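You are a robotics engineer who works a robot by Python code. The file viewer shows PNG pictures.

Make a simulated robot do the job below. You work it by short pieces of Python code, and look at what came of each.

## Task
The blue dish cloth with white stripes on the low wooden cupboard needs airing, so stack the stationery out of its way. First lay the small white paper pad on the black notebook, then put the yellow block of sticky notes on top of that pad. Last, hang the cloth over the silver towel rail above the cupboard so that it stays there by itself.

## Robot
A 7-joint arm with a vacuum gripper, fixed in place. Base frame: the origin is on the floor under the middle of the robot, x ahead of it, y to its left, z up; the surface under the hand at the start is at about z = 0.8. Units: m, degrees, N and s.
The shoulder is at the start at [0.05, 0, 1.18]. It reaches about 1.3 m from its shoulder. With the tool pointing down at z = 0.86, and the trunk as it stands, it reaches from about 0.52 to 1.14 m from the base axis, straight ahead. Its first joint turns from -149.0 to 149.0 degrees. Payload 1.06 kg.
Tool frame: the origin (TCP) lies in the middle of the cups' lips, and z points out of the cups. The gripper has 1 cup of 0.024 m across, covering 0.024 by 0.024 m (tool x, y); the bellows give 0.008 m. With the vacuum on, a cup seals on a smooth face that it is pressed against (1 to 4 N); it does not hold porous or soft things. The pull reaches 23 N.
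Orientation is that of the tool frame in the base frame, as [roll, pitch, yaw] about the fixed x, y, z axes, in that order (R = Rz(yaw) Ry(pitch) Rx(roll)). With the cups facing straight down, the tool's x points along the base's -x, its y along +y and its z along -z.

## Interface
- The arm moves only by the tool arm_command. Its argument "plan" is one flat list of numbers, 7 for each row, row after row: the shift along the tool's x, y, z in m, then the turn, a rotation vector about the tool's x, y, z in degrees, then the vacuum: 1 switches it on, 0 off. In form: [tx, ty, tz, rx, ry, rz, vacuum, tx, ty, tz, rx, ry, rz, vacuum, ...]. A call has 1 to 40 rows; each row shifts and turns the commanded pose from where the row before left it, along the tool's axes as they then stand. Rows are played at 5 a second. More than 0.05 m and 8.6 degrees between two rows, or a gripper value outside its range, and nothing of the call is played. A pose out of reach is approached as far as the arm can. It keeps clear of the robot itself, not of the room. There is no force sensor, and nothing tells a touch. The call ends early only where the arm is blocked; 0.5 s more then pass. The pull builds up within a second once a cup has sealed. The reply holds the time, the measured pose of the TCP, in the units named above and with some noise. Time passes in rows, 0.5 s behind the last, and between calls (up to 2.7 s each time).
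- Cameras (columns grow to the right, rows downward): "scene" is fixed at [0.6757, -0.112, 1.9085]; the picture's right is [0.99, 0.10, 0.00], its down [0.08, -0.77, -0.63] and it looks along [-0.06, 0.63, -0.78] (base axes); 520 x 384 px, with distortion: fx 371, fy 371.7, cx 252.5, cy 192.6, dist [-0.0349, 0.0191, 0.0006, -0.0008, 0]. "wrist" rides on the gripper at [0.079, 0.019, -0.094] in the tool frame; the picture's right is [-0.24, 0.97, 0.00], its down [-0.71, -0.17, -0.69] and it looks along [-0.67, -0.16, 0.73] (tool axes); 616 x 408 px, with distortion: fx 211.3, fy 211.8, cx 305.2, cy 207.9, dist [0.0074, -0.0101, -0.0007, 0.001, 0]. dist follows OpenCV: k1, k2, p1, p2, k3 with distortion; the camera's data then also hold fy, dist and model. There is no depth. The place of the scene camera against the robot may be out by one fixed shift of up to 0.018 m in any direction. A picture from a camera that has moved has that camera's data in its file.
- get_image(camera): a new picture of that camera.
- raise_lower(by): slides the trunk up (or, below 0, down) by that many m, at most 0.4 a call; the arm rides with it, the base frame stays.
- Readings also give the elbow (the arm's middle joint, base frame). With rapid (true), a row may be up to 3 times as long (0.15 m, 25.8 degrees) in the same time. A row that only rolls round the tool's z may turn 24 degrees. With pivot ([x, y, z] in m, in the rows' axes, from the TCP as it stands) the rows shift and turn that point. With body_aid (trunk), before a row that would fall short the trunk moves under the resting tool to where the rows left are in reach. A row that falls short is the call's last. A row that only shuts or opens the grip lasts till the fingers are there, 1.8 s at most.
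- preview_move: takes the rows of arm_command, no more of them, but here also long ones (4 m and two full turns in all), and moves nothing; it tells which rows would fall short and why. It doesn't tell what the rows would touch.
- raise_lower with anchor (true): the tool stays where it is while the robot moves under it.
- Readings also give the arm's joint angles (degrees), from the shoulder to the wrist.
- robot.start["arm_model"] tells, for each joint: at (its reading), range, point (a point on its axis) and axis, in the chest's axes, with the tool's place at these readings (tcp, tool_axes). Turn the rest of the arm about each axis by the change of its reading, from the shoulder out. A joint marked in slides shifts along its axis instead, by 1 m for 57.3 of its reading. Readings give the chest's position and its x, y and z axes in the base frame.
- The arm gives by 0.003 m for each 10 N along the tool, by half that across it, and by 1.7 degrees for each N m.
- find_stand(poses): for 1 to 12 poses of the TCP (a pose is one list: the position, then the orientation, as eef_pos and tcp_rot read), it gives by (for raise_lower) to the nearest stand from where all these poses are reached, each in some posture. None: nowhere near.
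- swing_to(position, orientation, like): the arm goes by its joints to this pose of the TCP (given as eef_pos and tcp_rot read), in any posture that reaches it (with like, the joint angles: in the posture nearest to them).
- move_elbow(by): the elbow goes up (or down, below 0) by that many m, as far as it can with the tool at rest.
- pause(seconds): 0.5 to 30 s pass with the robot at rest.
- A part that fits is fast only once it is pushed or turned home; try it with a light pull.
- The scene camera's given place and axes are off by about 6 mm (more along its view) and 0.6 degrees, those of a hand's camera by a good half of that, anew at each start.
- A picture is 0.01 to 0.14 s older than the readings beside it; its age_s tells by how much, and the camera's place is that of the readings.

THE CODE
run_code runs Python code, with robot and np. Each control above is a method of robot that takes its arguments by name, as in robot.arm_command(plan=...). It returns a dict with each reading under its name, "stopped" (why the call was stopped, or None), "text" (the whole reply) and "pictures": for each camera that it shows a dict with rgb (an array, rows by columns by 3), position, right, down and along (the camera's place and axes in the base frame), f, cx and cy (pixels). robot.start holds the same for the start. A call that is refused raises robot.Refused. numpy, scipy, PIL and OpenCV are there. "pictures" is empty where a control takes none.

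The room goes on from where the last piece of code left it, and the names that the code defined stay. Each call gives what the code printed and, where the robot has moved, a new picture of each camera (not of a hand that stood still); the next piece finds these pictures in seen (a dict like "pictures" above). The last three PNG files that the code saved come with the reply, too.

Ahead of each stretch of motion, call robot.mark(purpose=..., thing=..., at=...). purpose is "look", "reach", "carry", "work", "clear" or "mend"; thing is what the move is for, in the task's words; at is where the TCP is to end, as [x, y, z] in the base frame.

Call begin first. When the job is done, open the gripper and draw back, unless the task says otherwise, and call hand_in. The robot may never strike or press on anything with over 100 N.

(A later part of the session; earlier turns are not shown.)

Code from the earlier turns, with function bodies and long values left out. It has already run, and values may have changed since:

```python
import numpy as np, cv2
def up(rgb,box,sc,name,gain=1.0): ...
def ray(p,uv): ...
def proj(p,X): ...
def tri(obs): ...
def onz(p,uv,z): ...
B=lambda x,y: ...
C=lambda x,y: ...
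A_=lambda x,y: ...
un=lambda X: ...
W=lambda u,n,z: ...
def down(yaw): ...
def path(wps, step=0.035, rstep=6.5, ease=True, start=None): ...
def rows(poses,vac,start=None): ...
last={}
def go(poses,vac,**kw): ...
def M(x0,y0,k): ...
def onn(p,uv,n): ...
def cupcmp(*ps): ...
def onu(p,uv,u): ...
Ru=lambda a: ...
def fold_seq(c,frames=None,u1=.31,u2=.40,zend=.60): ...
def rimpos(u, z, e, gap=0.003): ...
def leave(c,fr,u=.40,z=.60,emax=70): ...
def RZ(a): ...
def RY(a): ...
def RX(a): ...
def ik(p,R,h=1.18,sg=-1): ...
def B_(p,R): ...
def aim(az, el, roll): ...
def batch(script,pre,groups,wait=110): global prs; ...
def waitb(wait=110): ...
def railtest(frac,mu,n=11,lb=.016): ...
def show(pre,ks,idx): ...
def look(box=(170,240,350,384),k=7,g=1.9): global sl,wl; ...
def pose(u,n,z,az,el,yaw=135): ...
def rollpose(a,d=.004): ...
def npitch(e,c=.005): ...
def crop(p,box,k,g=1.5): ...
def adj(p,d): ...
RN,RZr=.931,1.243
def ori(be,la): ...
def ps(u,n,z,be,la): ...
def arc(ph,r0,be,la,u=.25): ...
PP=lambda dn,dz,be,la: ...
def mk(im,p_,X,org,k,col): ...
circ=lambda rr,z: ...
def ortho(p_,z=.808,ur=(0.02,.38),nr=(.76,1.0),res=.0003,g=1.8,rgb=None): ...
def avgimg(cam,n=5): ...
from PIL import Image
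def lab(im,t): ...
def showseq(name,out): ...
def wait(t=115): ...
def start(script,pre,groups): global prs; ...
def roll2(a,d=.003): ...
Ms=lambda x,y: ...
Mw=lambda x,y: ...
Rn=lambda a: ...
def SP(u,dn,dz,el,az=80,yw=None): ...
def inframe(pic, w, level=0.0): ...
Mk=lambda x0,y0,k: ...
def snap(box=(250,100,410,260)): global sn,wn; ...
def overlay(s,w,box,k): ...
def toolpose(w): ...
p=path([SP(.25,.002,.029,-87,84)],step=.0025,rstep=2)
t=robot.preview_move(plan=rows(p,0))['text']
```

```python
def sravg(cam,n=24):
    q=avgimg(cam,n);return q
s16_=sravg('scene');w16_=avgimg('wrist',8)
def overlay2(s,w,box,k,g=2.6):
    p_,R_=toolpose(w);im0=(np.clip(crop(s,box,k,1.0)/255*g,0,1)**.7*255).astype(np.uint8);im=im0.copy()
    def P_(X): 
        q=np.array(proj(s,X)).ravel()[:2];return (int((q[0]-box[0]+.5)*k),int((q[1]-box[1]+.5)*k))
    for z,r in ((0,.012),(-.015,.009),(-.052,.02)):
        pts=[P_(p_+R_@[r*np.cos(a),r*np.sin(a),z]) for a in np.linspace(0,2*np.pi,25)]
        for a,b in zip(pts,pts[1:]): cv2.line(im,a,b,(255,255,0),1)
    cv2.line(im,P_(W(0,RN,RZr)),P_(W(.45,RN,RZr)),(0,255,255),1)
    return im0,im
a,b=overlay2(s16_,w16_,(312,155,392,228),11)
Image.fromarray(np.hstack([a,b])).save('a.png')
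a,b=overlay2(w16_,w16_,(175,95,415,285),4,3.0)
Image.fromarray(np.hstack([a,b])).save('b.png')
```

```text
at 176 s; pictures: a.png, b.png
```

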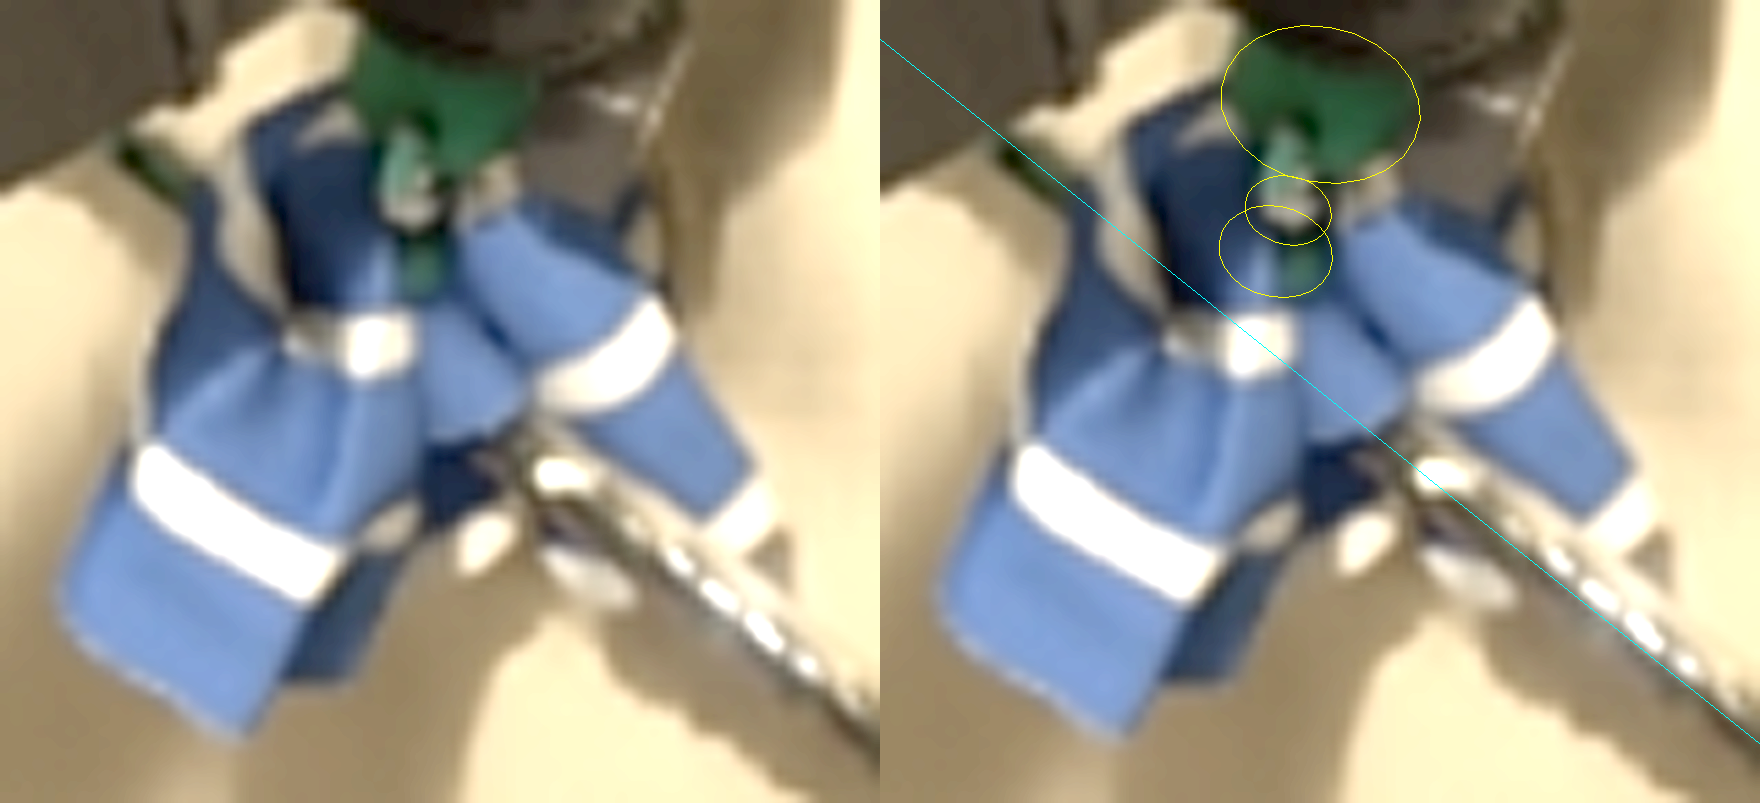

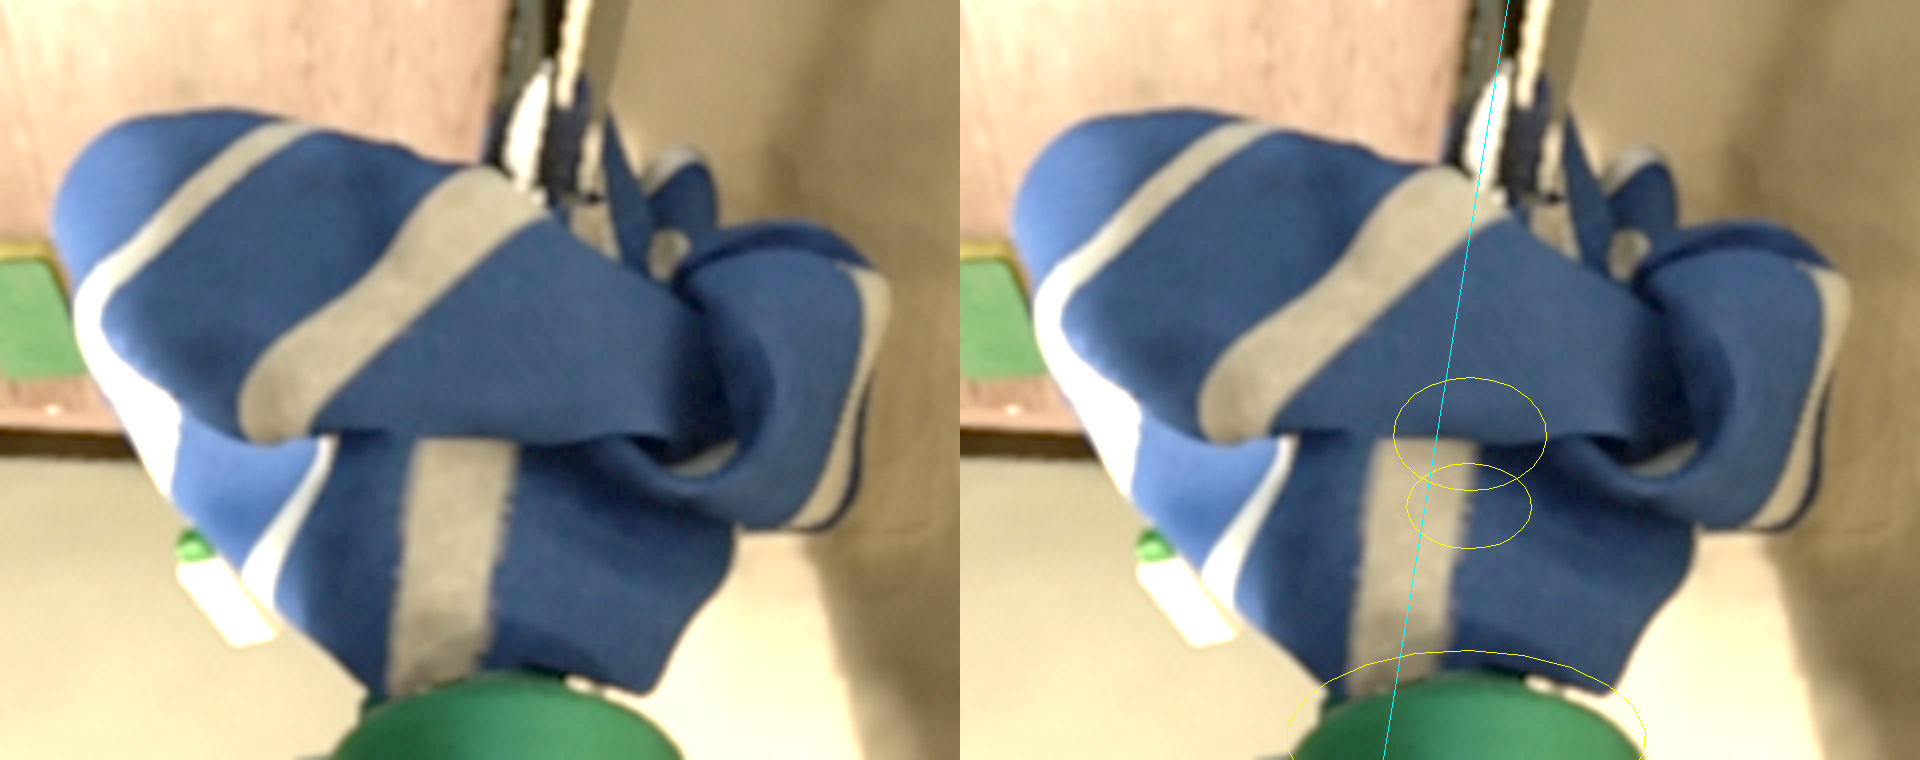

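```python
robot.mark(purpose="clear",thing="blue dish cloth",at=[float(x) for x in W(.264,RN,RZr+.025)])
p=path([SP(.254,.0035,.0255,-100,84),SP(.264,.004,.025,-118,84)],step=.0025,rstep=2)
def camlow(q):
    c=q[0]+q[1].apply([.087,.022,-.098]);return np.round(np.array(un(c))-[0,RN,RZr],3)
t=robot.preview_move(plan=rows(p,0))['text'];print(len(p),ik(*p[-1]),camlow(p[-1]),t[:300])
if 'every row' in t:
    r=go(p,0);print(np.round(np.array(un(np.array(r['eef_pos'])))-[0,RN,RZr],4));snap((280,125,410,255));w17_,s17_=wn,sn
```

```text
18 [-36.05 106.13   0.93 -26.5  -94.3   51.75] [ 0.141 -0.02   0.068] every row is in reach
t 180.2 stopped None pos [0.8464, 0.4741, 1.2662] err [-0.0014 -0.0004 -0.0018] rot err 0.16 q [-36.1, 106.1, 12.6, 12.8, -26.4, -94.3, 51.7]
[0.2633 0.0027 0.0232]
at 181 s; pictures: scene, wrist, b.png, c.png
```

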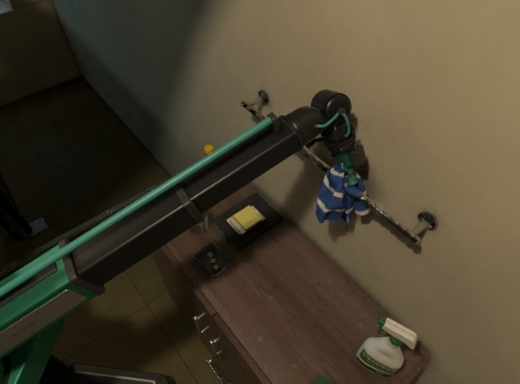

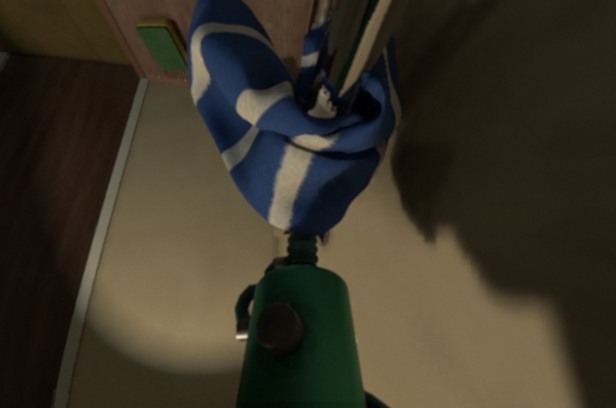

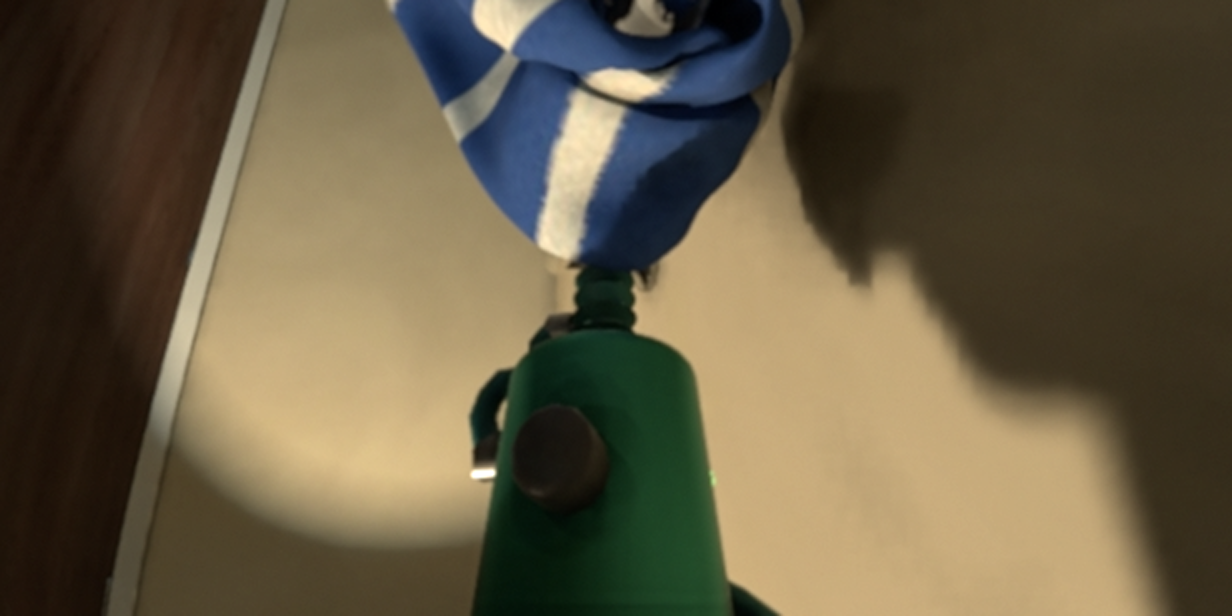

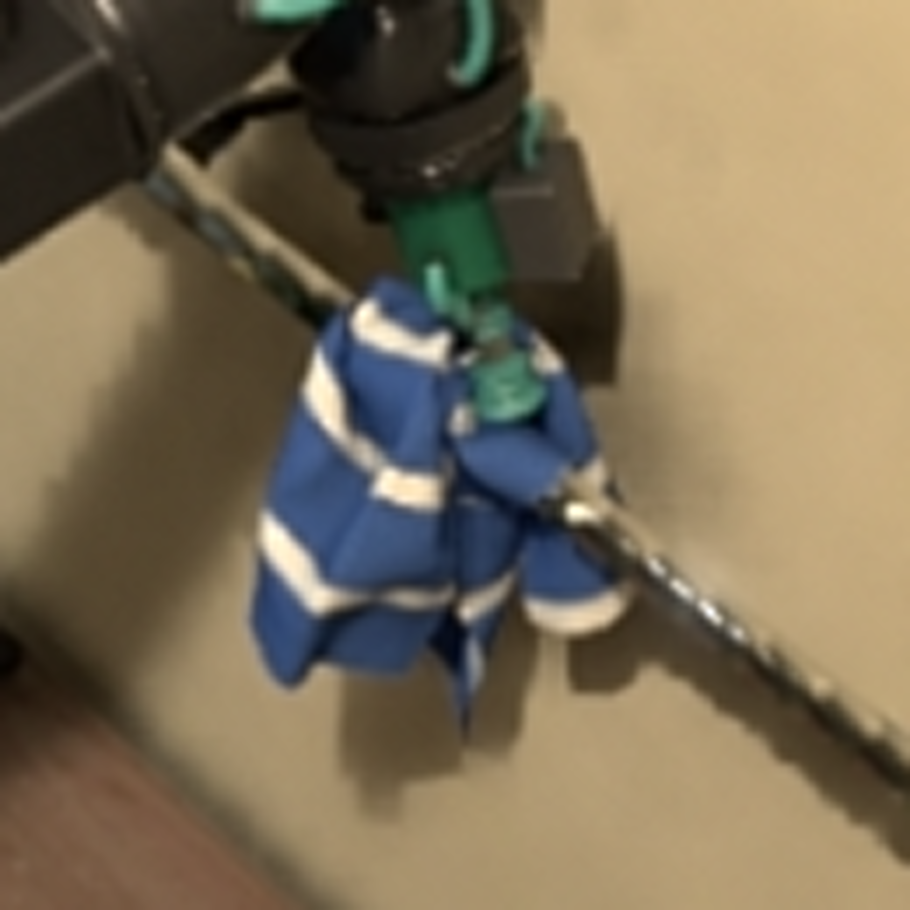

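```python
robot.mark(purpose="clear",thing="blue dish cloth",at=[float(x) for x in W(.305,RN,RZr+.07)])
p=path([SP(.276,.004,.035,-118,84),SP(.305,.0,.07,-114,83)],step=.005,rstep=2)
t=robot.preview_move(plan=rows(p,0))['text'];print(len(p),ik(*p[-1]),camlow(p[-1]),t[:300])
if 'every row' in t:
    r=go(p,0);print(np.round(np.array(un(np.array(r['eef_pos'])))-[0,RN,RZr],4));snap((280,125,410,255));w18_,s18_=wn,sn
    Image.fromarray(crop(wn,(100,0,520,300),3,2.2)).save('b.png')
```

```text
15 [-32.6  109.03   0.94 -21.72 -95.81  48.37] [ 0.185 -0.026  0.121] every row is in reach
t 184.1 stopped None pos [0.8717, 0.4423, 1.3136] err [-0.0023 -0.0003  0.0006] rot err 0.12 q [-32.6, 109.1, 13.1, 13.3, -21.8, -95.8, 48.3]
[ 0.3036 -0.0019  0.0706]
at 184 s; pictures: scene, wrist, c.png, b.png
```

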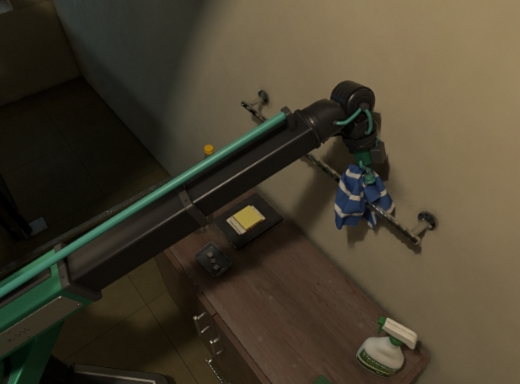

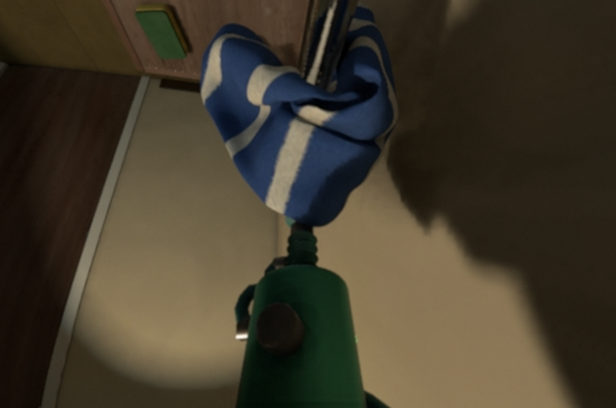

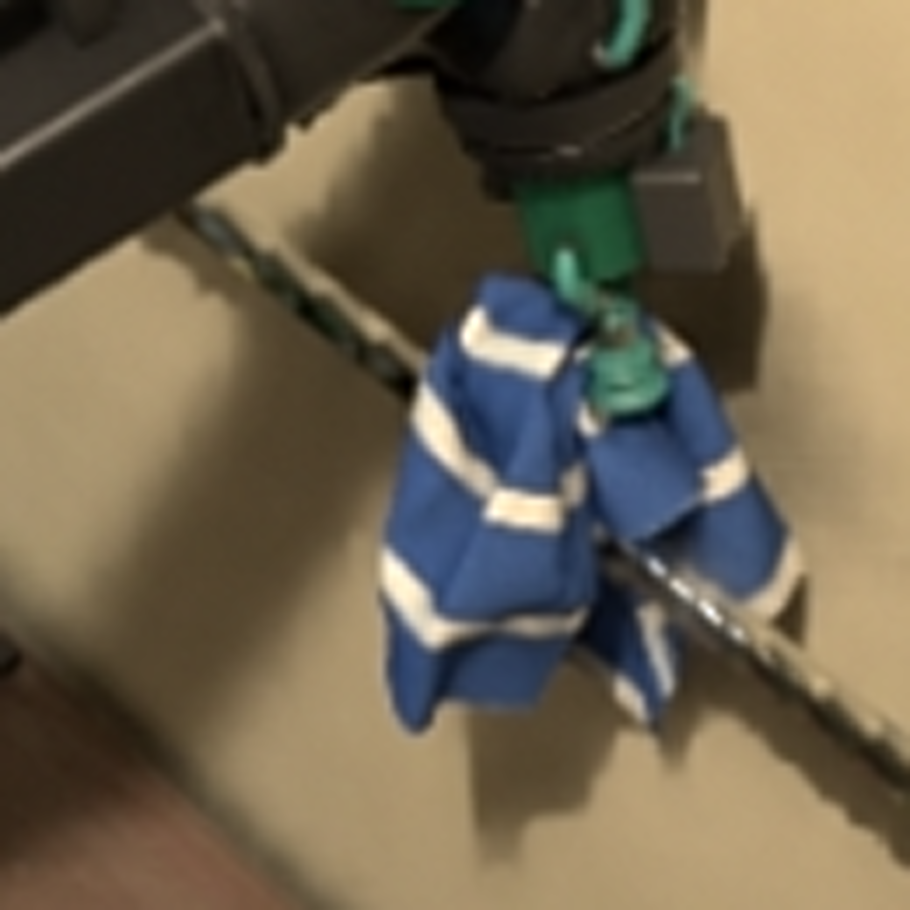

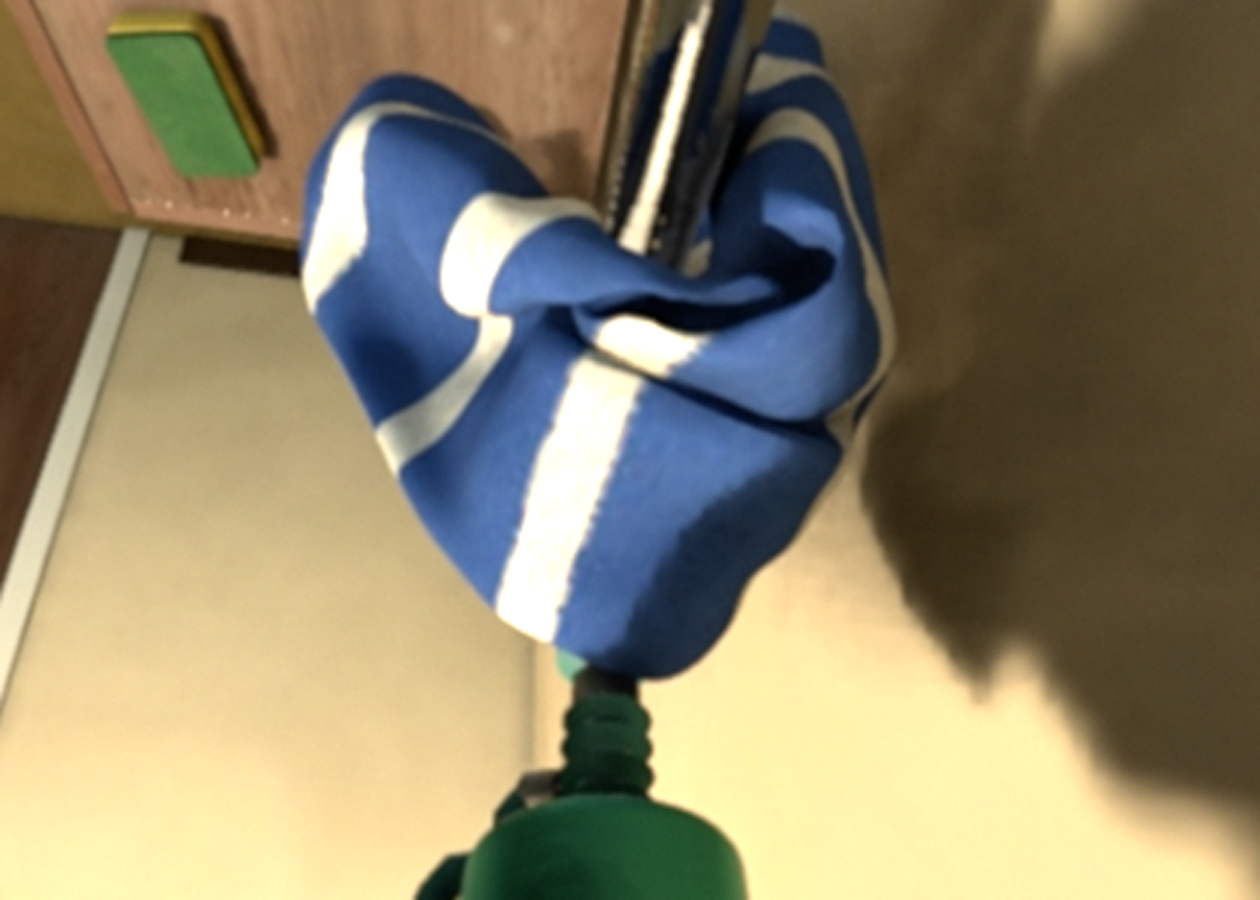

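```python
print(last['r']['text'][:900])
s19_=avgimg('scene',24);w19_=avgimg('wrist',8)
a,b=overlay2(s19_,w19_,(348,158,392,206),20,1.9)
Image.fromarray(np.hstack([a,b])).save('a.png')
a,b=overlay2(w19_,w19_,(240,150,370,280),7,2.4)
Image.fromarray(np.hstack([a,b])).save('b.png')
a,b=overlay2(s17_,w17_,(330,160,374,208),20,1.9)
Image.fromarray(np.hstack([a,b])).save('c.png')
```

```text
t: 184.1
eef_pos: [0.8717, 0.4423, 1.3136]
tcp_rot: [-176.4, 24.7, 160.4]
joint angles: [-32.6, 109.1, 13.1, 13.3, -21.8, -95.8, 48.3]
elbow: [0.7223, 0.4278, 1.4549]
joints allow a turn about the tool's z of: [120.0, -220.0]
trunk travel left (down, up): [-0.675, 0.035]
chest position: [0.0002, -0.001, 1.1798]
chest axes: [[1.0, 0.0, 0.0], [0.0, 1.0, -0.0001], [0.0, 0.0001, 1.0]]
at 184 s; pictures: a.png, b.png, c.png
```

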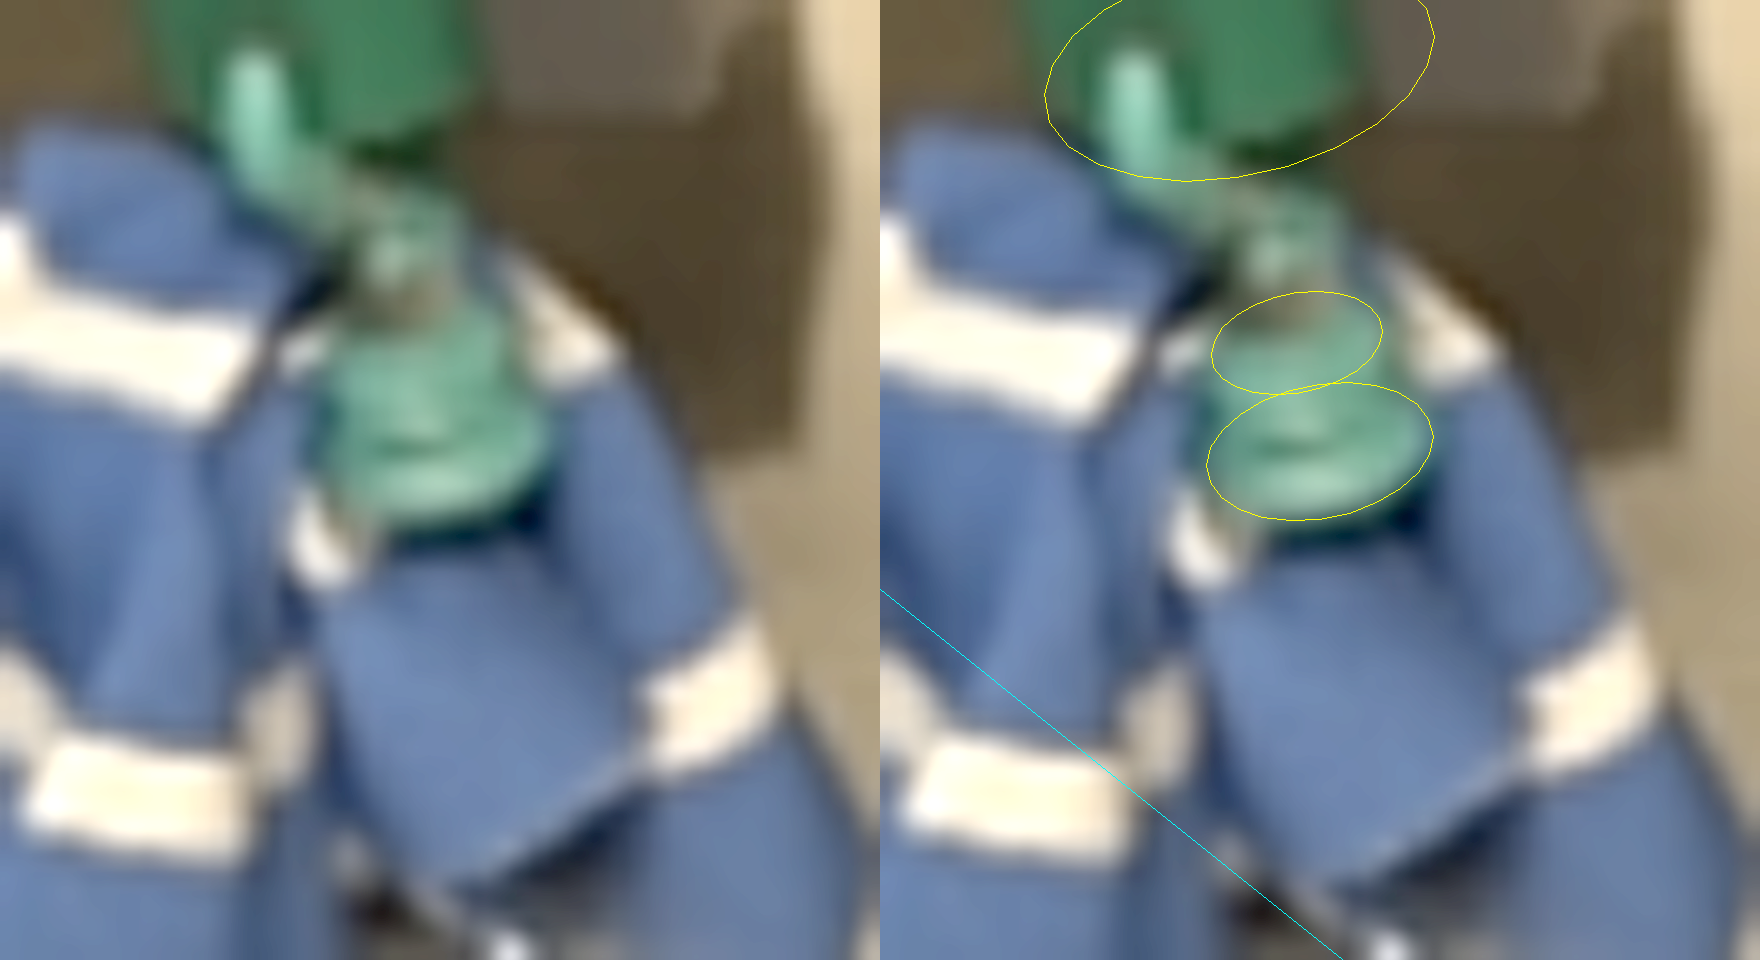

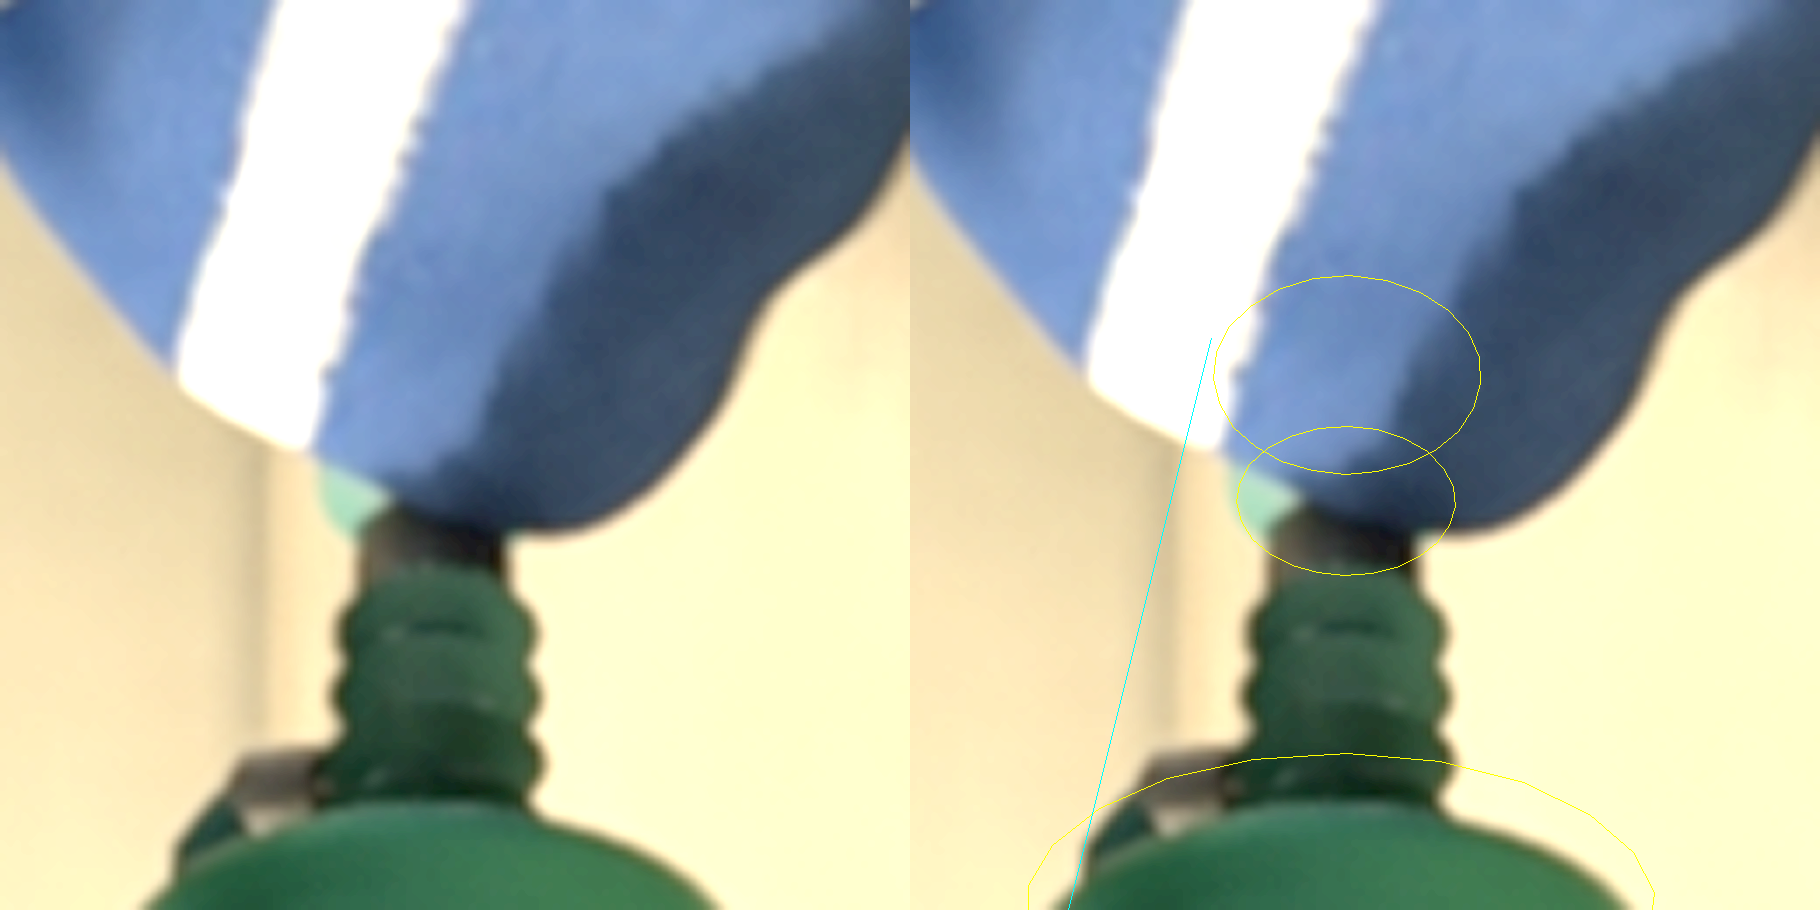

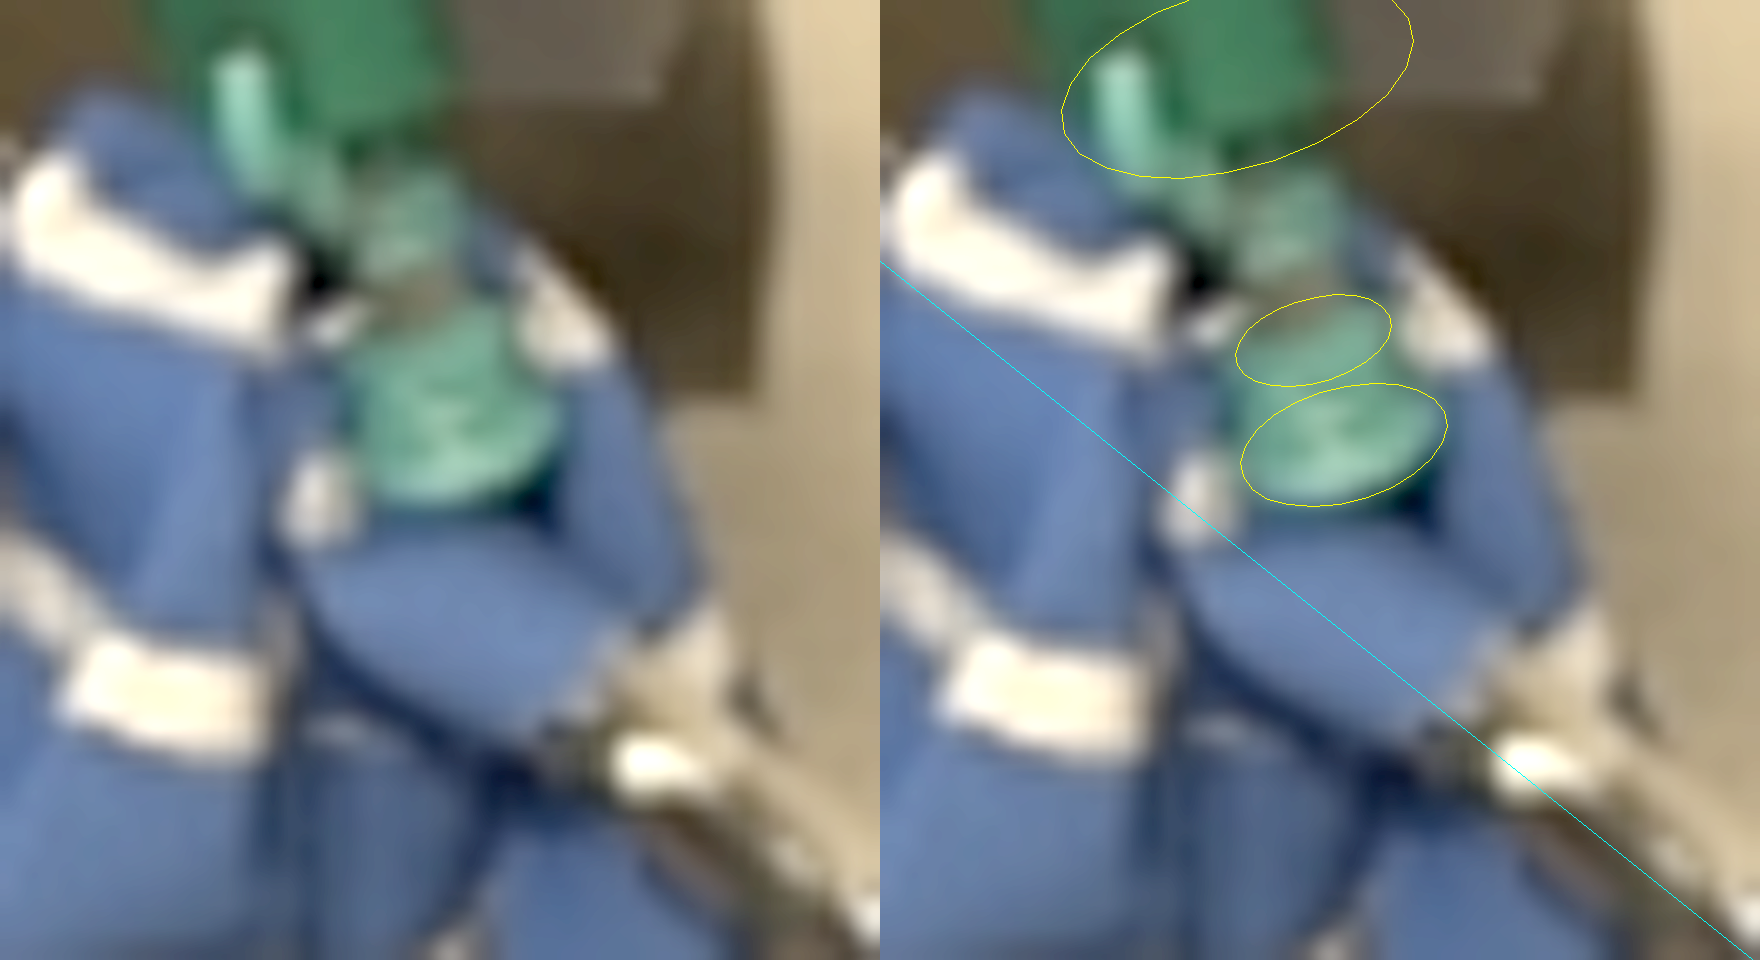

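```python
robot.mark(purpose="mend",thing="blue dish cloth",at=[float(x) for x in W(.308,RN,RZr+.034)])
p=path([SP(.303,.003,.04,-120,84,72),SP(.305,.004,.033,-130,84,82),SP(.31,.004,.034,-146,84,95)],step=.004,rstep=2.5)
print([camlow(q) for q in p[::4]],camlow(p[-1]))
t=robot.preview_move(plan=rows(p,0))['text'];print(len(p),ik(*p[-1]),t[:300])
```

```text
[array([ 0.185, -0.026,  0.119]), array([ 0.181, -0.026,  0.096]), array([ 0.18 , -0.027,  0.078]), array([ 0.18 , -0.036,  0.059]), array([ 0.183, -0.044,  0.045]), array([ 0.188, -0.052,  0.033]), array([ 0.193, -0.058,  0.025])] [ 0.193 -0.058  0.025]
25 [-37.52 102.97   0.91 -53.76 -85.37  25.06] every row is in reach
at 184 s; pictures: scene, wrist
```

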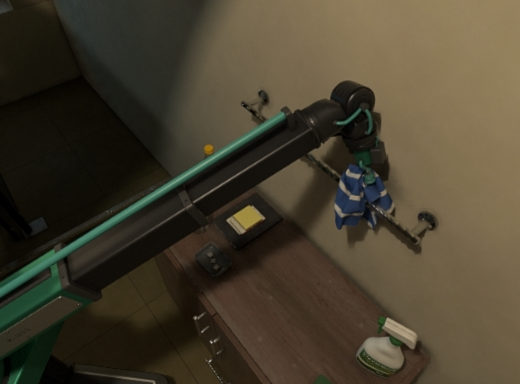

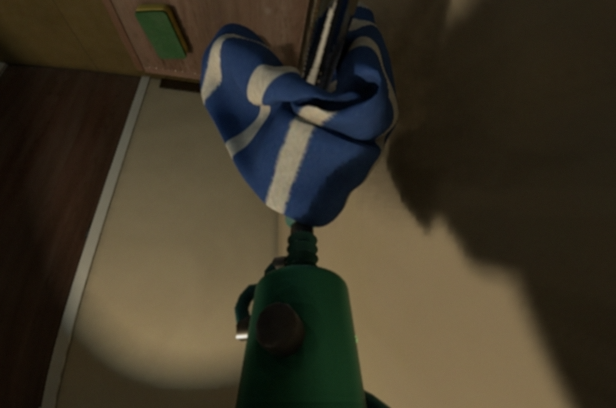

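```python
r=go(p,0);YW=95;print(np.round(np.array(un(np.array(r['eef_pos'])))-[0,RN,RZr],4));snap((300,135,430,265));w20_,s20_=wn,sn
Image.fromarray(crop(wn,(100,0,520,330),3,2.2)).save('b.png')
```

```text
t 189.6 stopped None pos [0.8779, 0.4414, 1.2767] err [-0.0024 -0.0005 -0.0003] rot err 0.21 q [-37.6, 102.9, 12.2, 12.3, -53.8, -85.5, 25.1]
[0.3087 0.0019 0.0337]
at 190 s; pictures: scene, wrist, c.png, b.png
```

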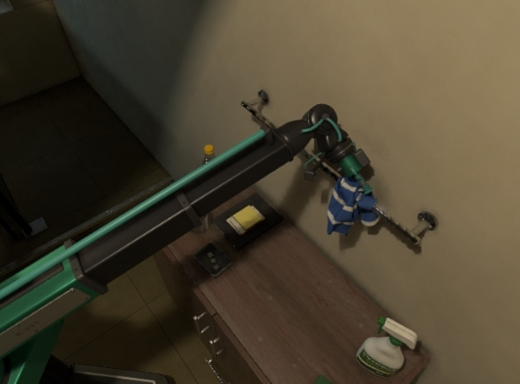

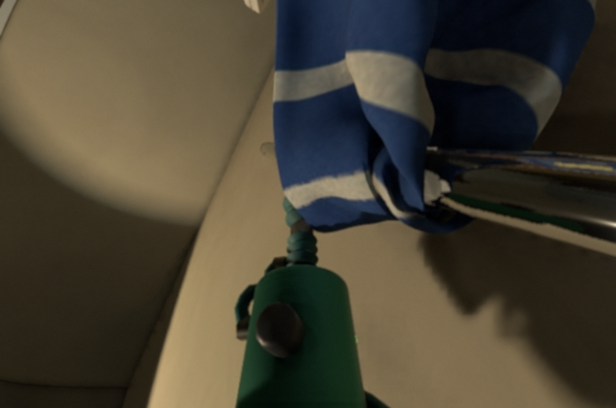

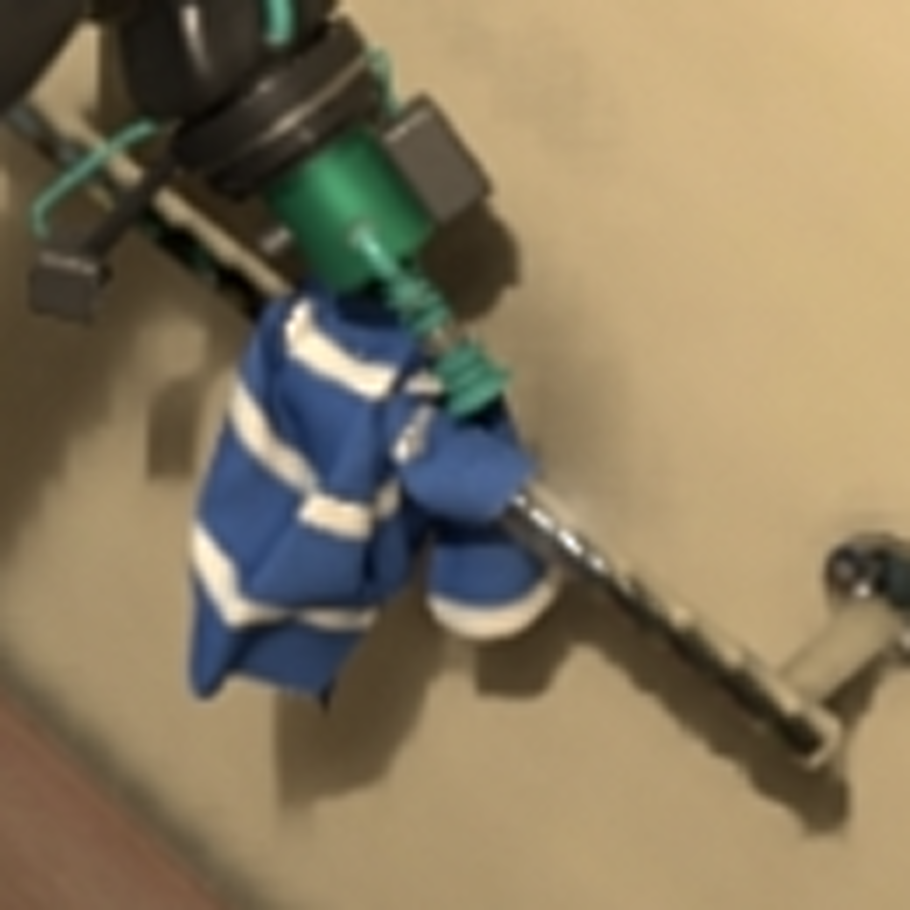

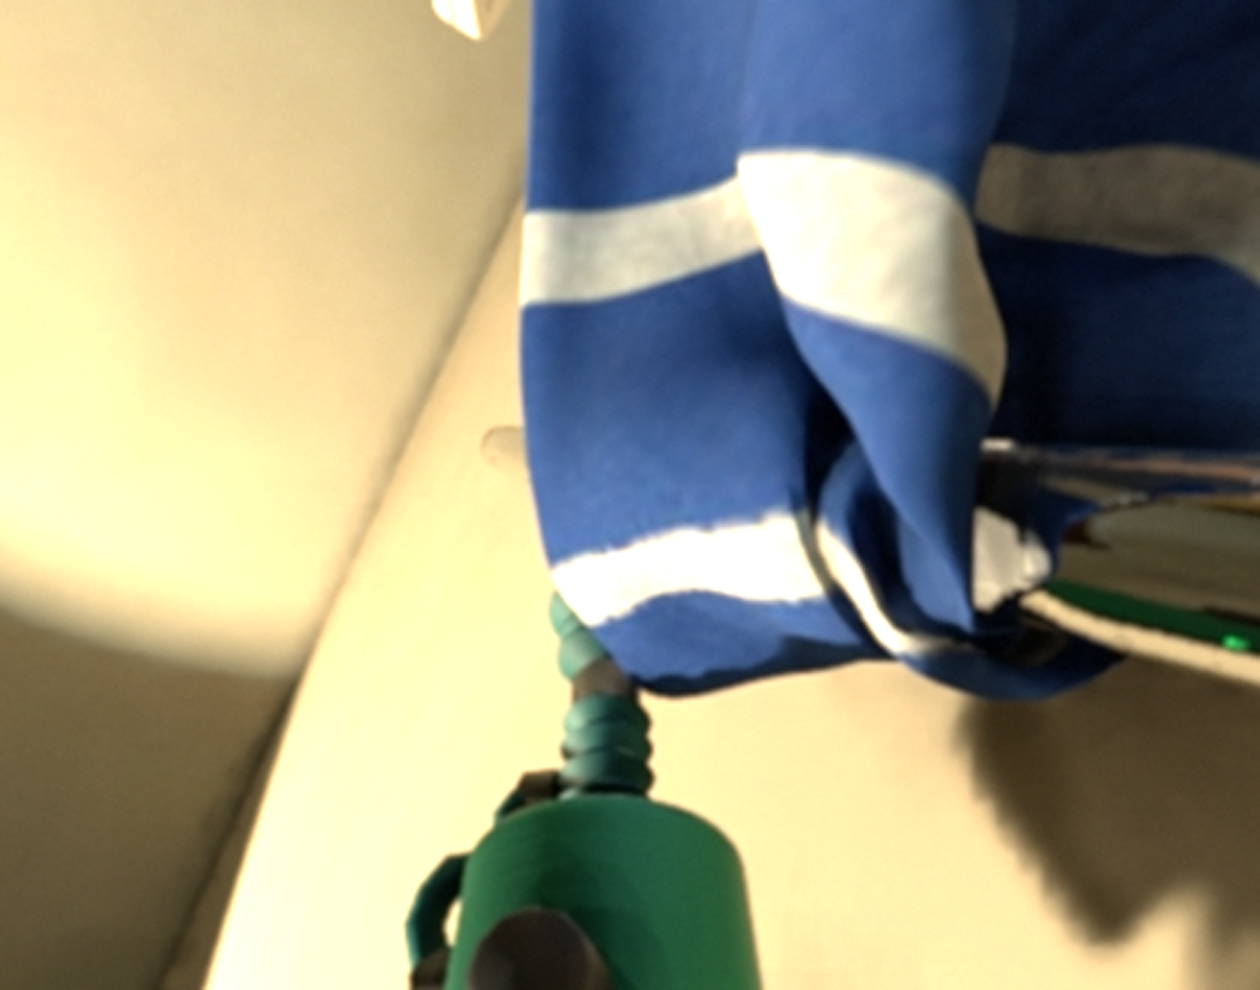

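```python
robot.mark(purpose="clear",thing="blue dish cloth",at=[float(x) for x in W(.326,RN,RZr+.046)])
p=path([SP(.326,.004,.046,-147,84)],step=.003,rstep=2.5)
t=robot.preview_move(plan=rows(p,0))['text'];print(len(p),t[:300])
r=go(p,0);print(np.round(np.array(un(np.array(r['eef_pos'])))-[0,RN,RZr],4));snap((300,135,430,265));w21_,s21_=wn,sn
Image.fromarray(crop(wn,(100,0,520,330),3,1.8)).save('b.png')
Image.fromarray(np.hstack([crop(s20_,(320,150,400,245),9,1.7),crop(s21_,(320,150,400,245),9,1.7)])).save('c.png')
```

```text
9 every row is in reach
t 192.4 stopped None pos [0.8887, 0.429, 1.2881] err [-0.003  -0.0016 -0.0009] rot err 0.37 q [-36.7, 103.5, 12.3, 12.4, -54.2, -84.9, 24.1]
[0.3251 0.0008 0.0451]
at 192 s; pictures: scene, wrist, b.png, c.png
```

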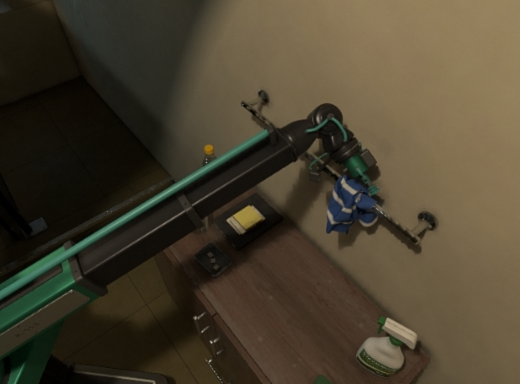

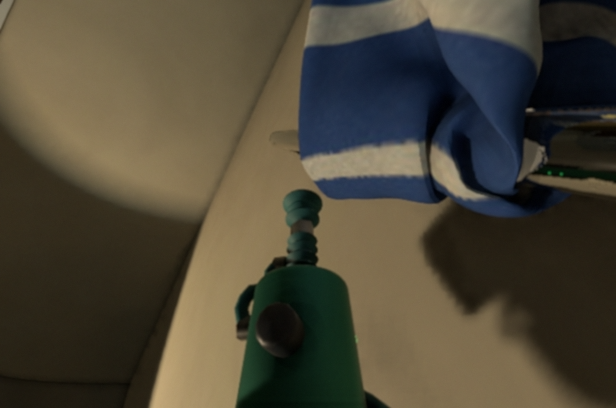

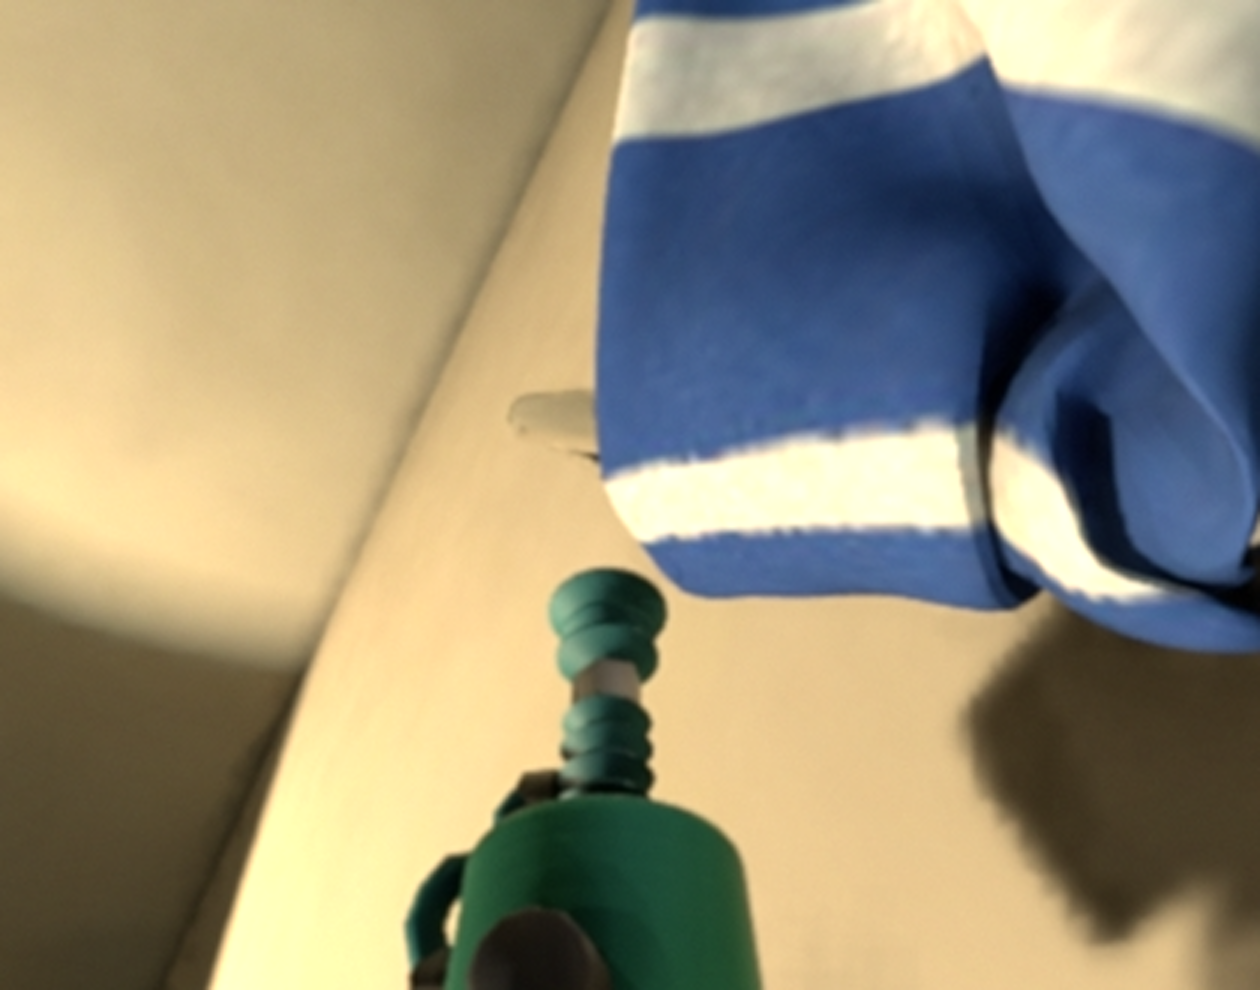

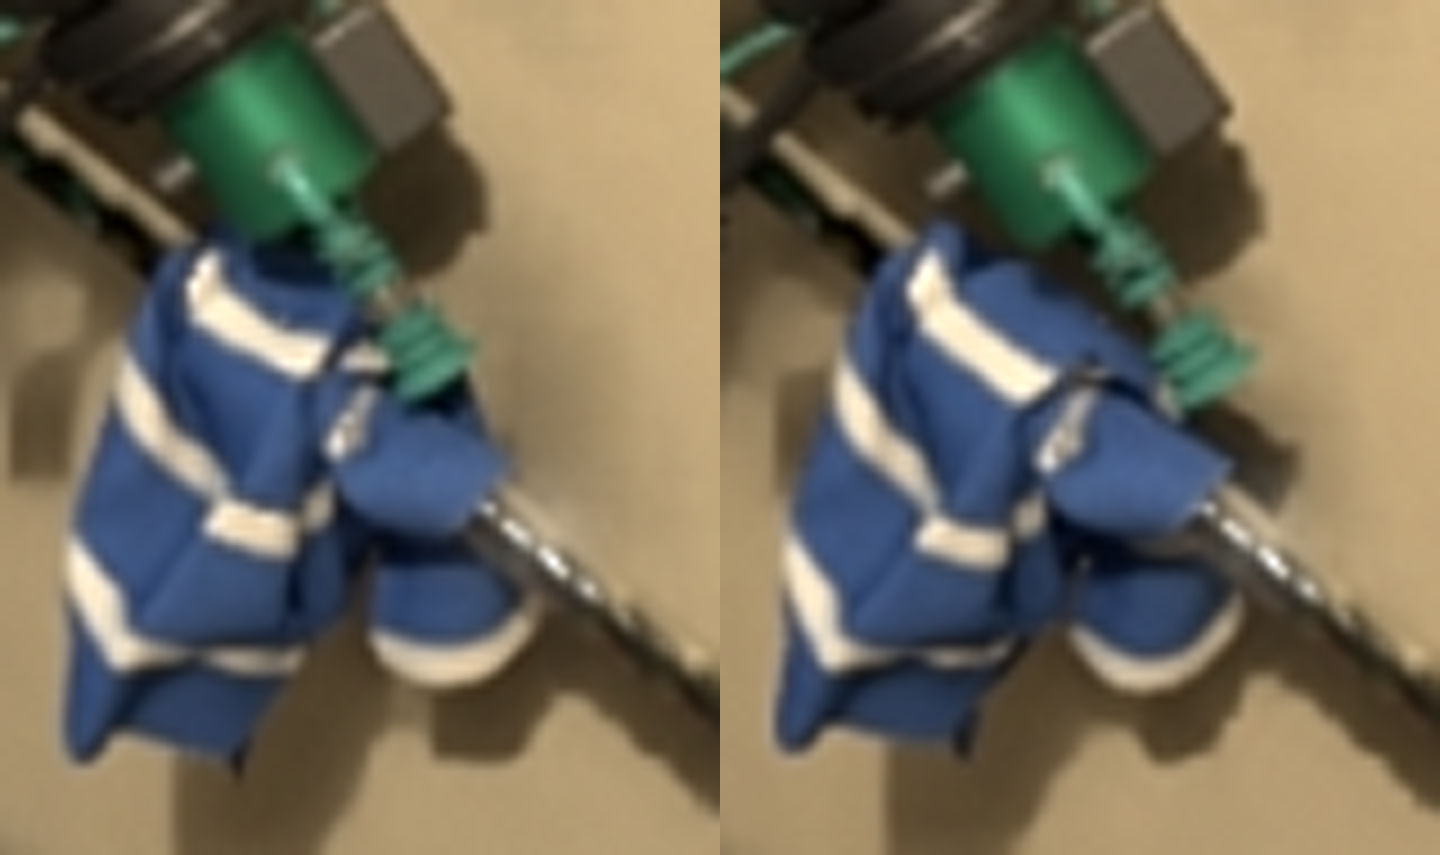

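```python
robot.mark(purpose="clear",thing="blue dish cloth",at=[float(x) for x in W(.24,RN-.24,RZr+.16)])
p=path([SP(.33,.0,.085,-145,84,97),SP(.32,-.04,.14,-132,85,105),SP(.24,-.24,.16,-92,90,128)],step=.022,rstep=4.5)
print([camlow(q) for q in p[::3]])
t=robot.preview_move(plan=rows(p,0))['text'];print(len(p),ik(*p[-1]),t[:300])
if 'every row' in t:
    r=go(p,0);snap((300,135,430,265));w22_,s22_=wn,sn
    Image.fromarray(crop(wn,(0,0,616,408),2,1.4)).save('b.png')
```

```text
[array([ 0.21 , -0.059,  0.044]), array([ 0.216, -0.077,  0.113]), array([ 0.212, -0.124,  0.175]), array([ 0.211, -0.177,  0.207]), array([ 0.21 , -0.235,  0.233]), array([ 0.206, -0.299,  0.252])]
18 [ -28.2   121.27    0.8    -2.23 -120.67  -10.93] would fall short: row 14, 15, 16, 17, 18 (row 14: the arm would meet the robot's body; short by 0.011 m and 2.0 degrees; no clear posture reaches the last pose from here; it does with the tool turned by [9.0, -12.0, 1.0] degrees about the base axes; with body_aid the robot looks for a place from whi
at 192 s; pictures: scene, wrist
```

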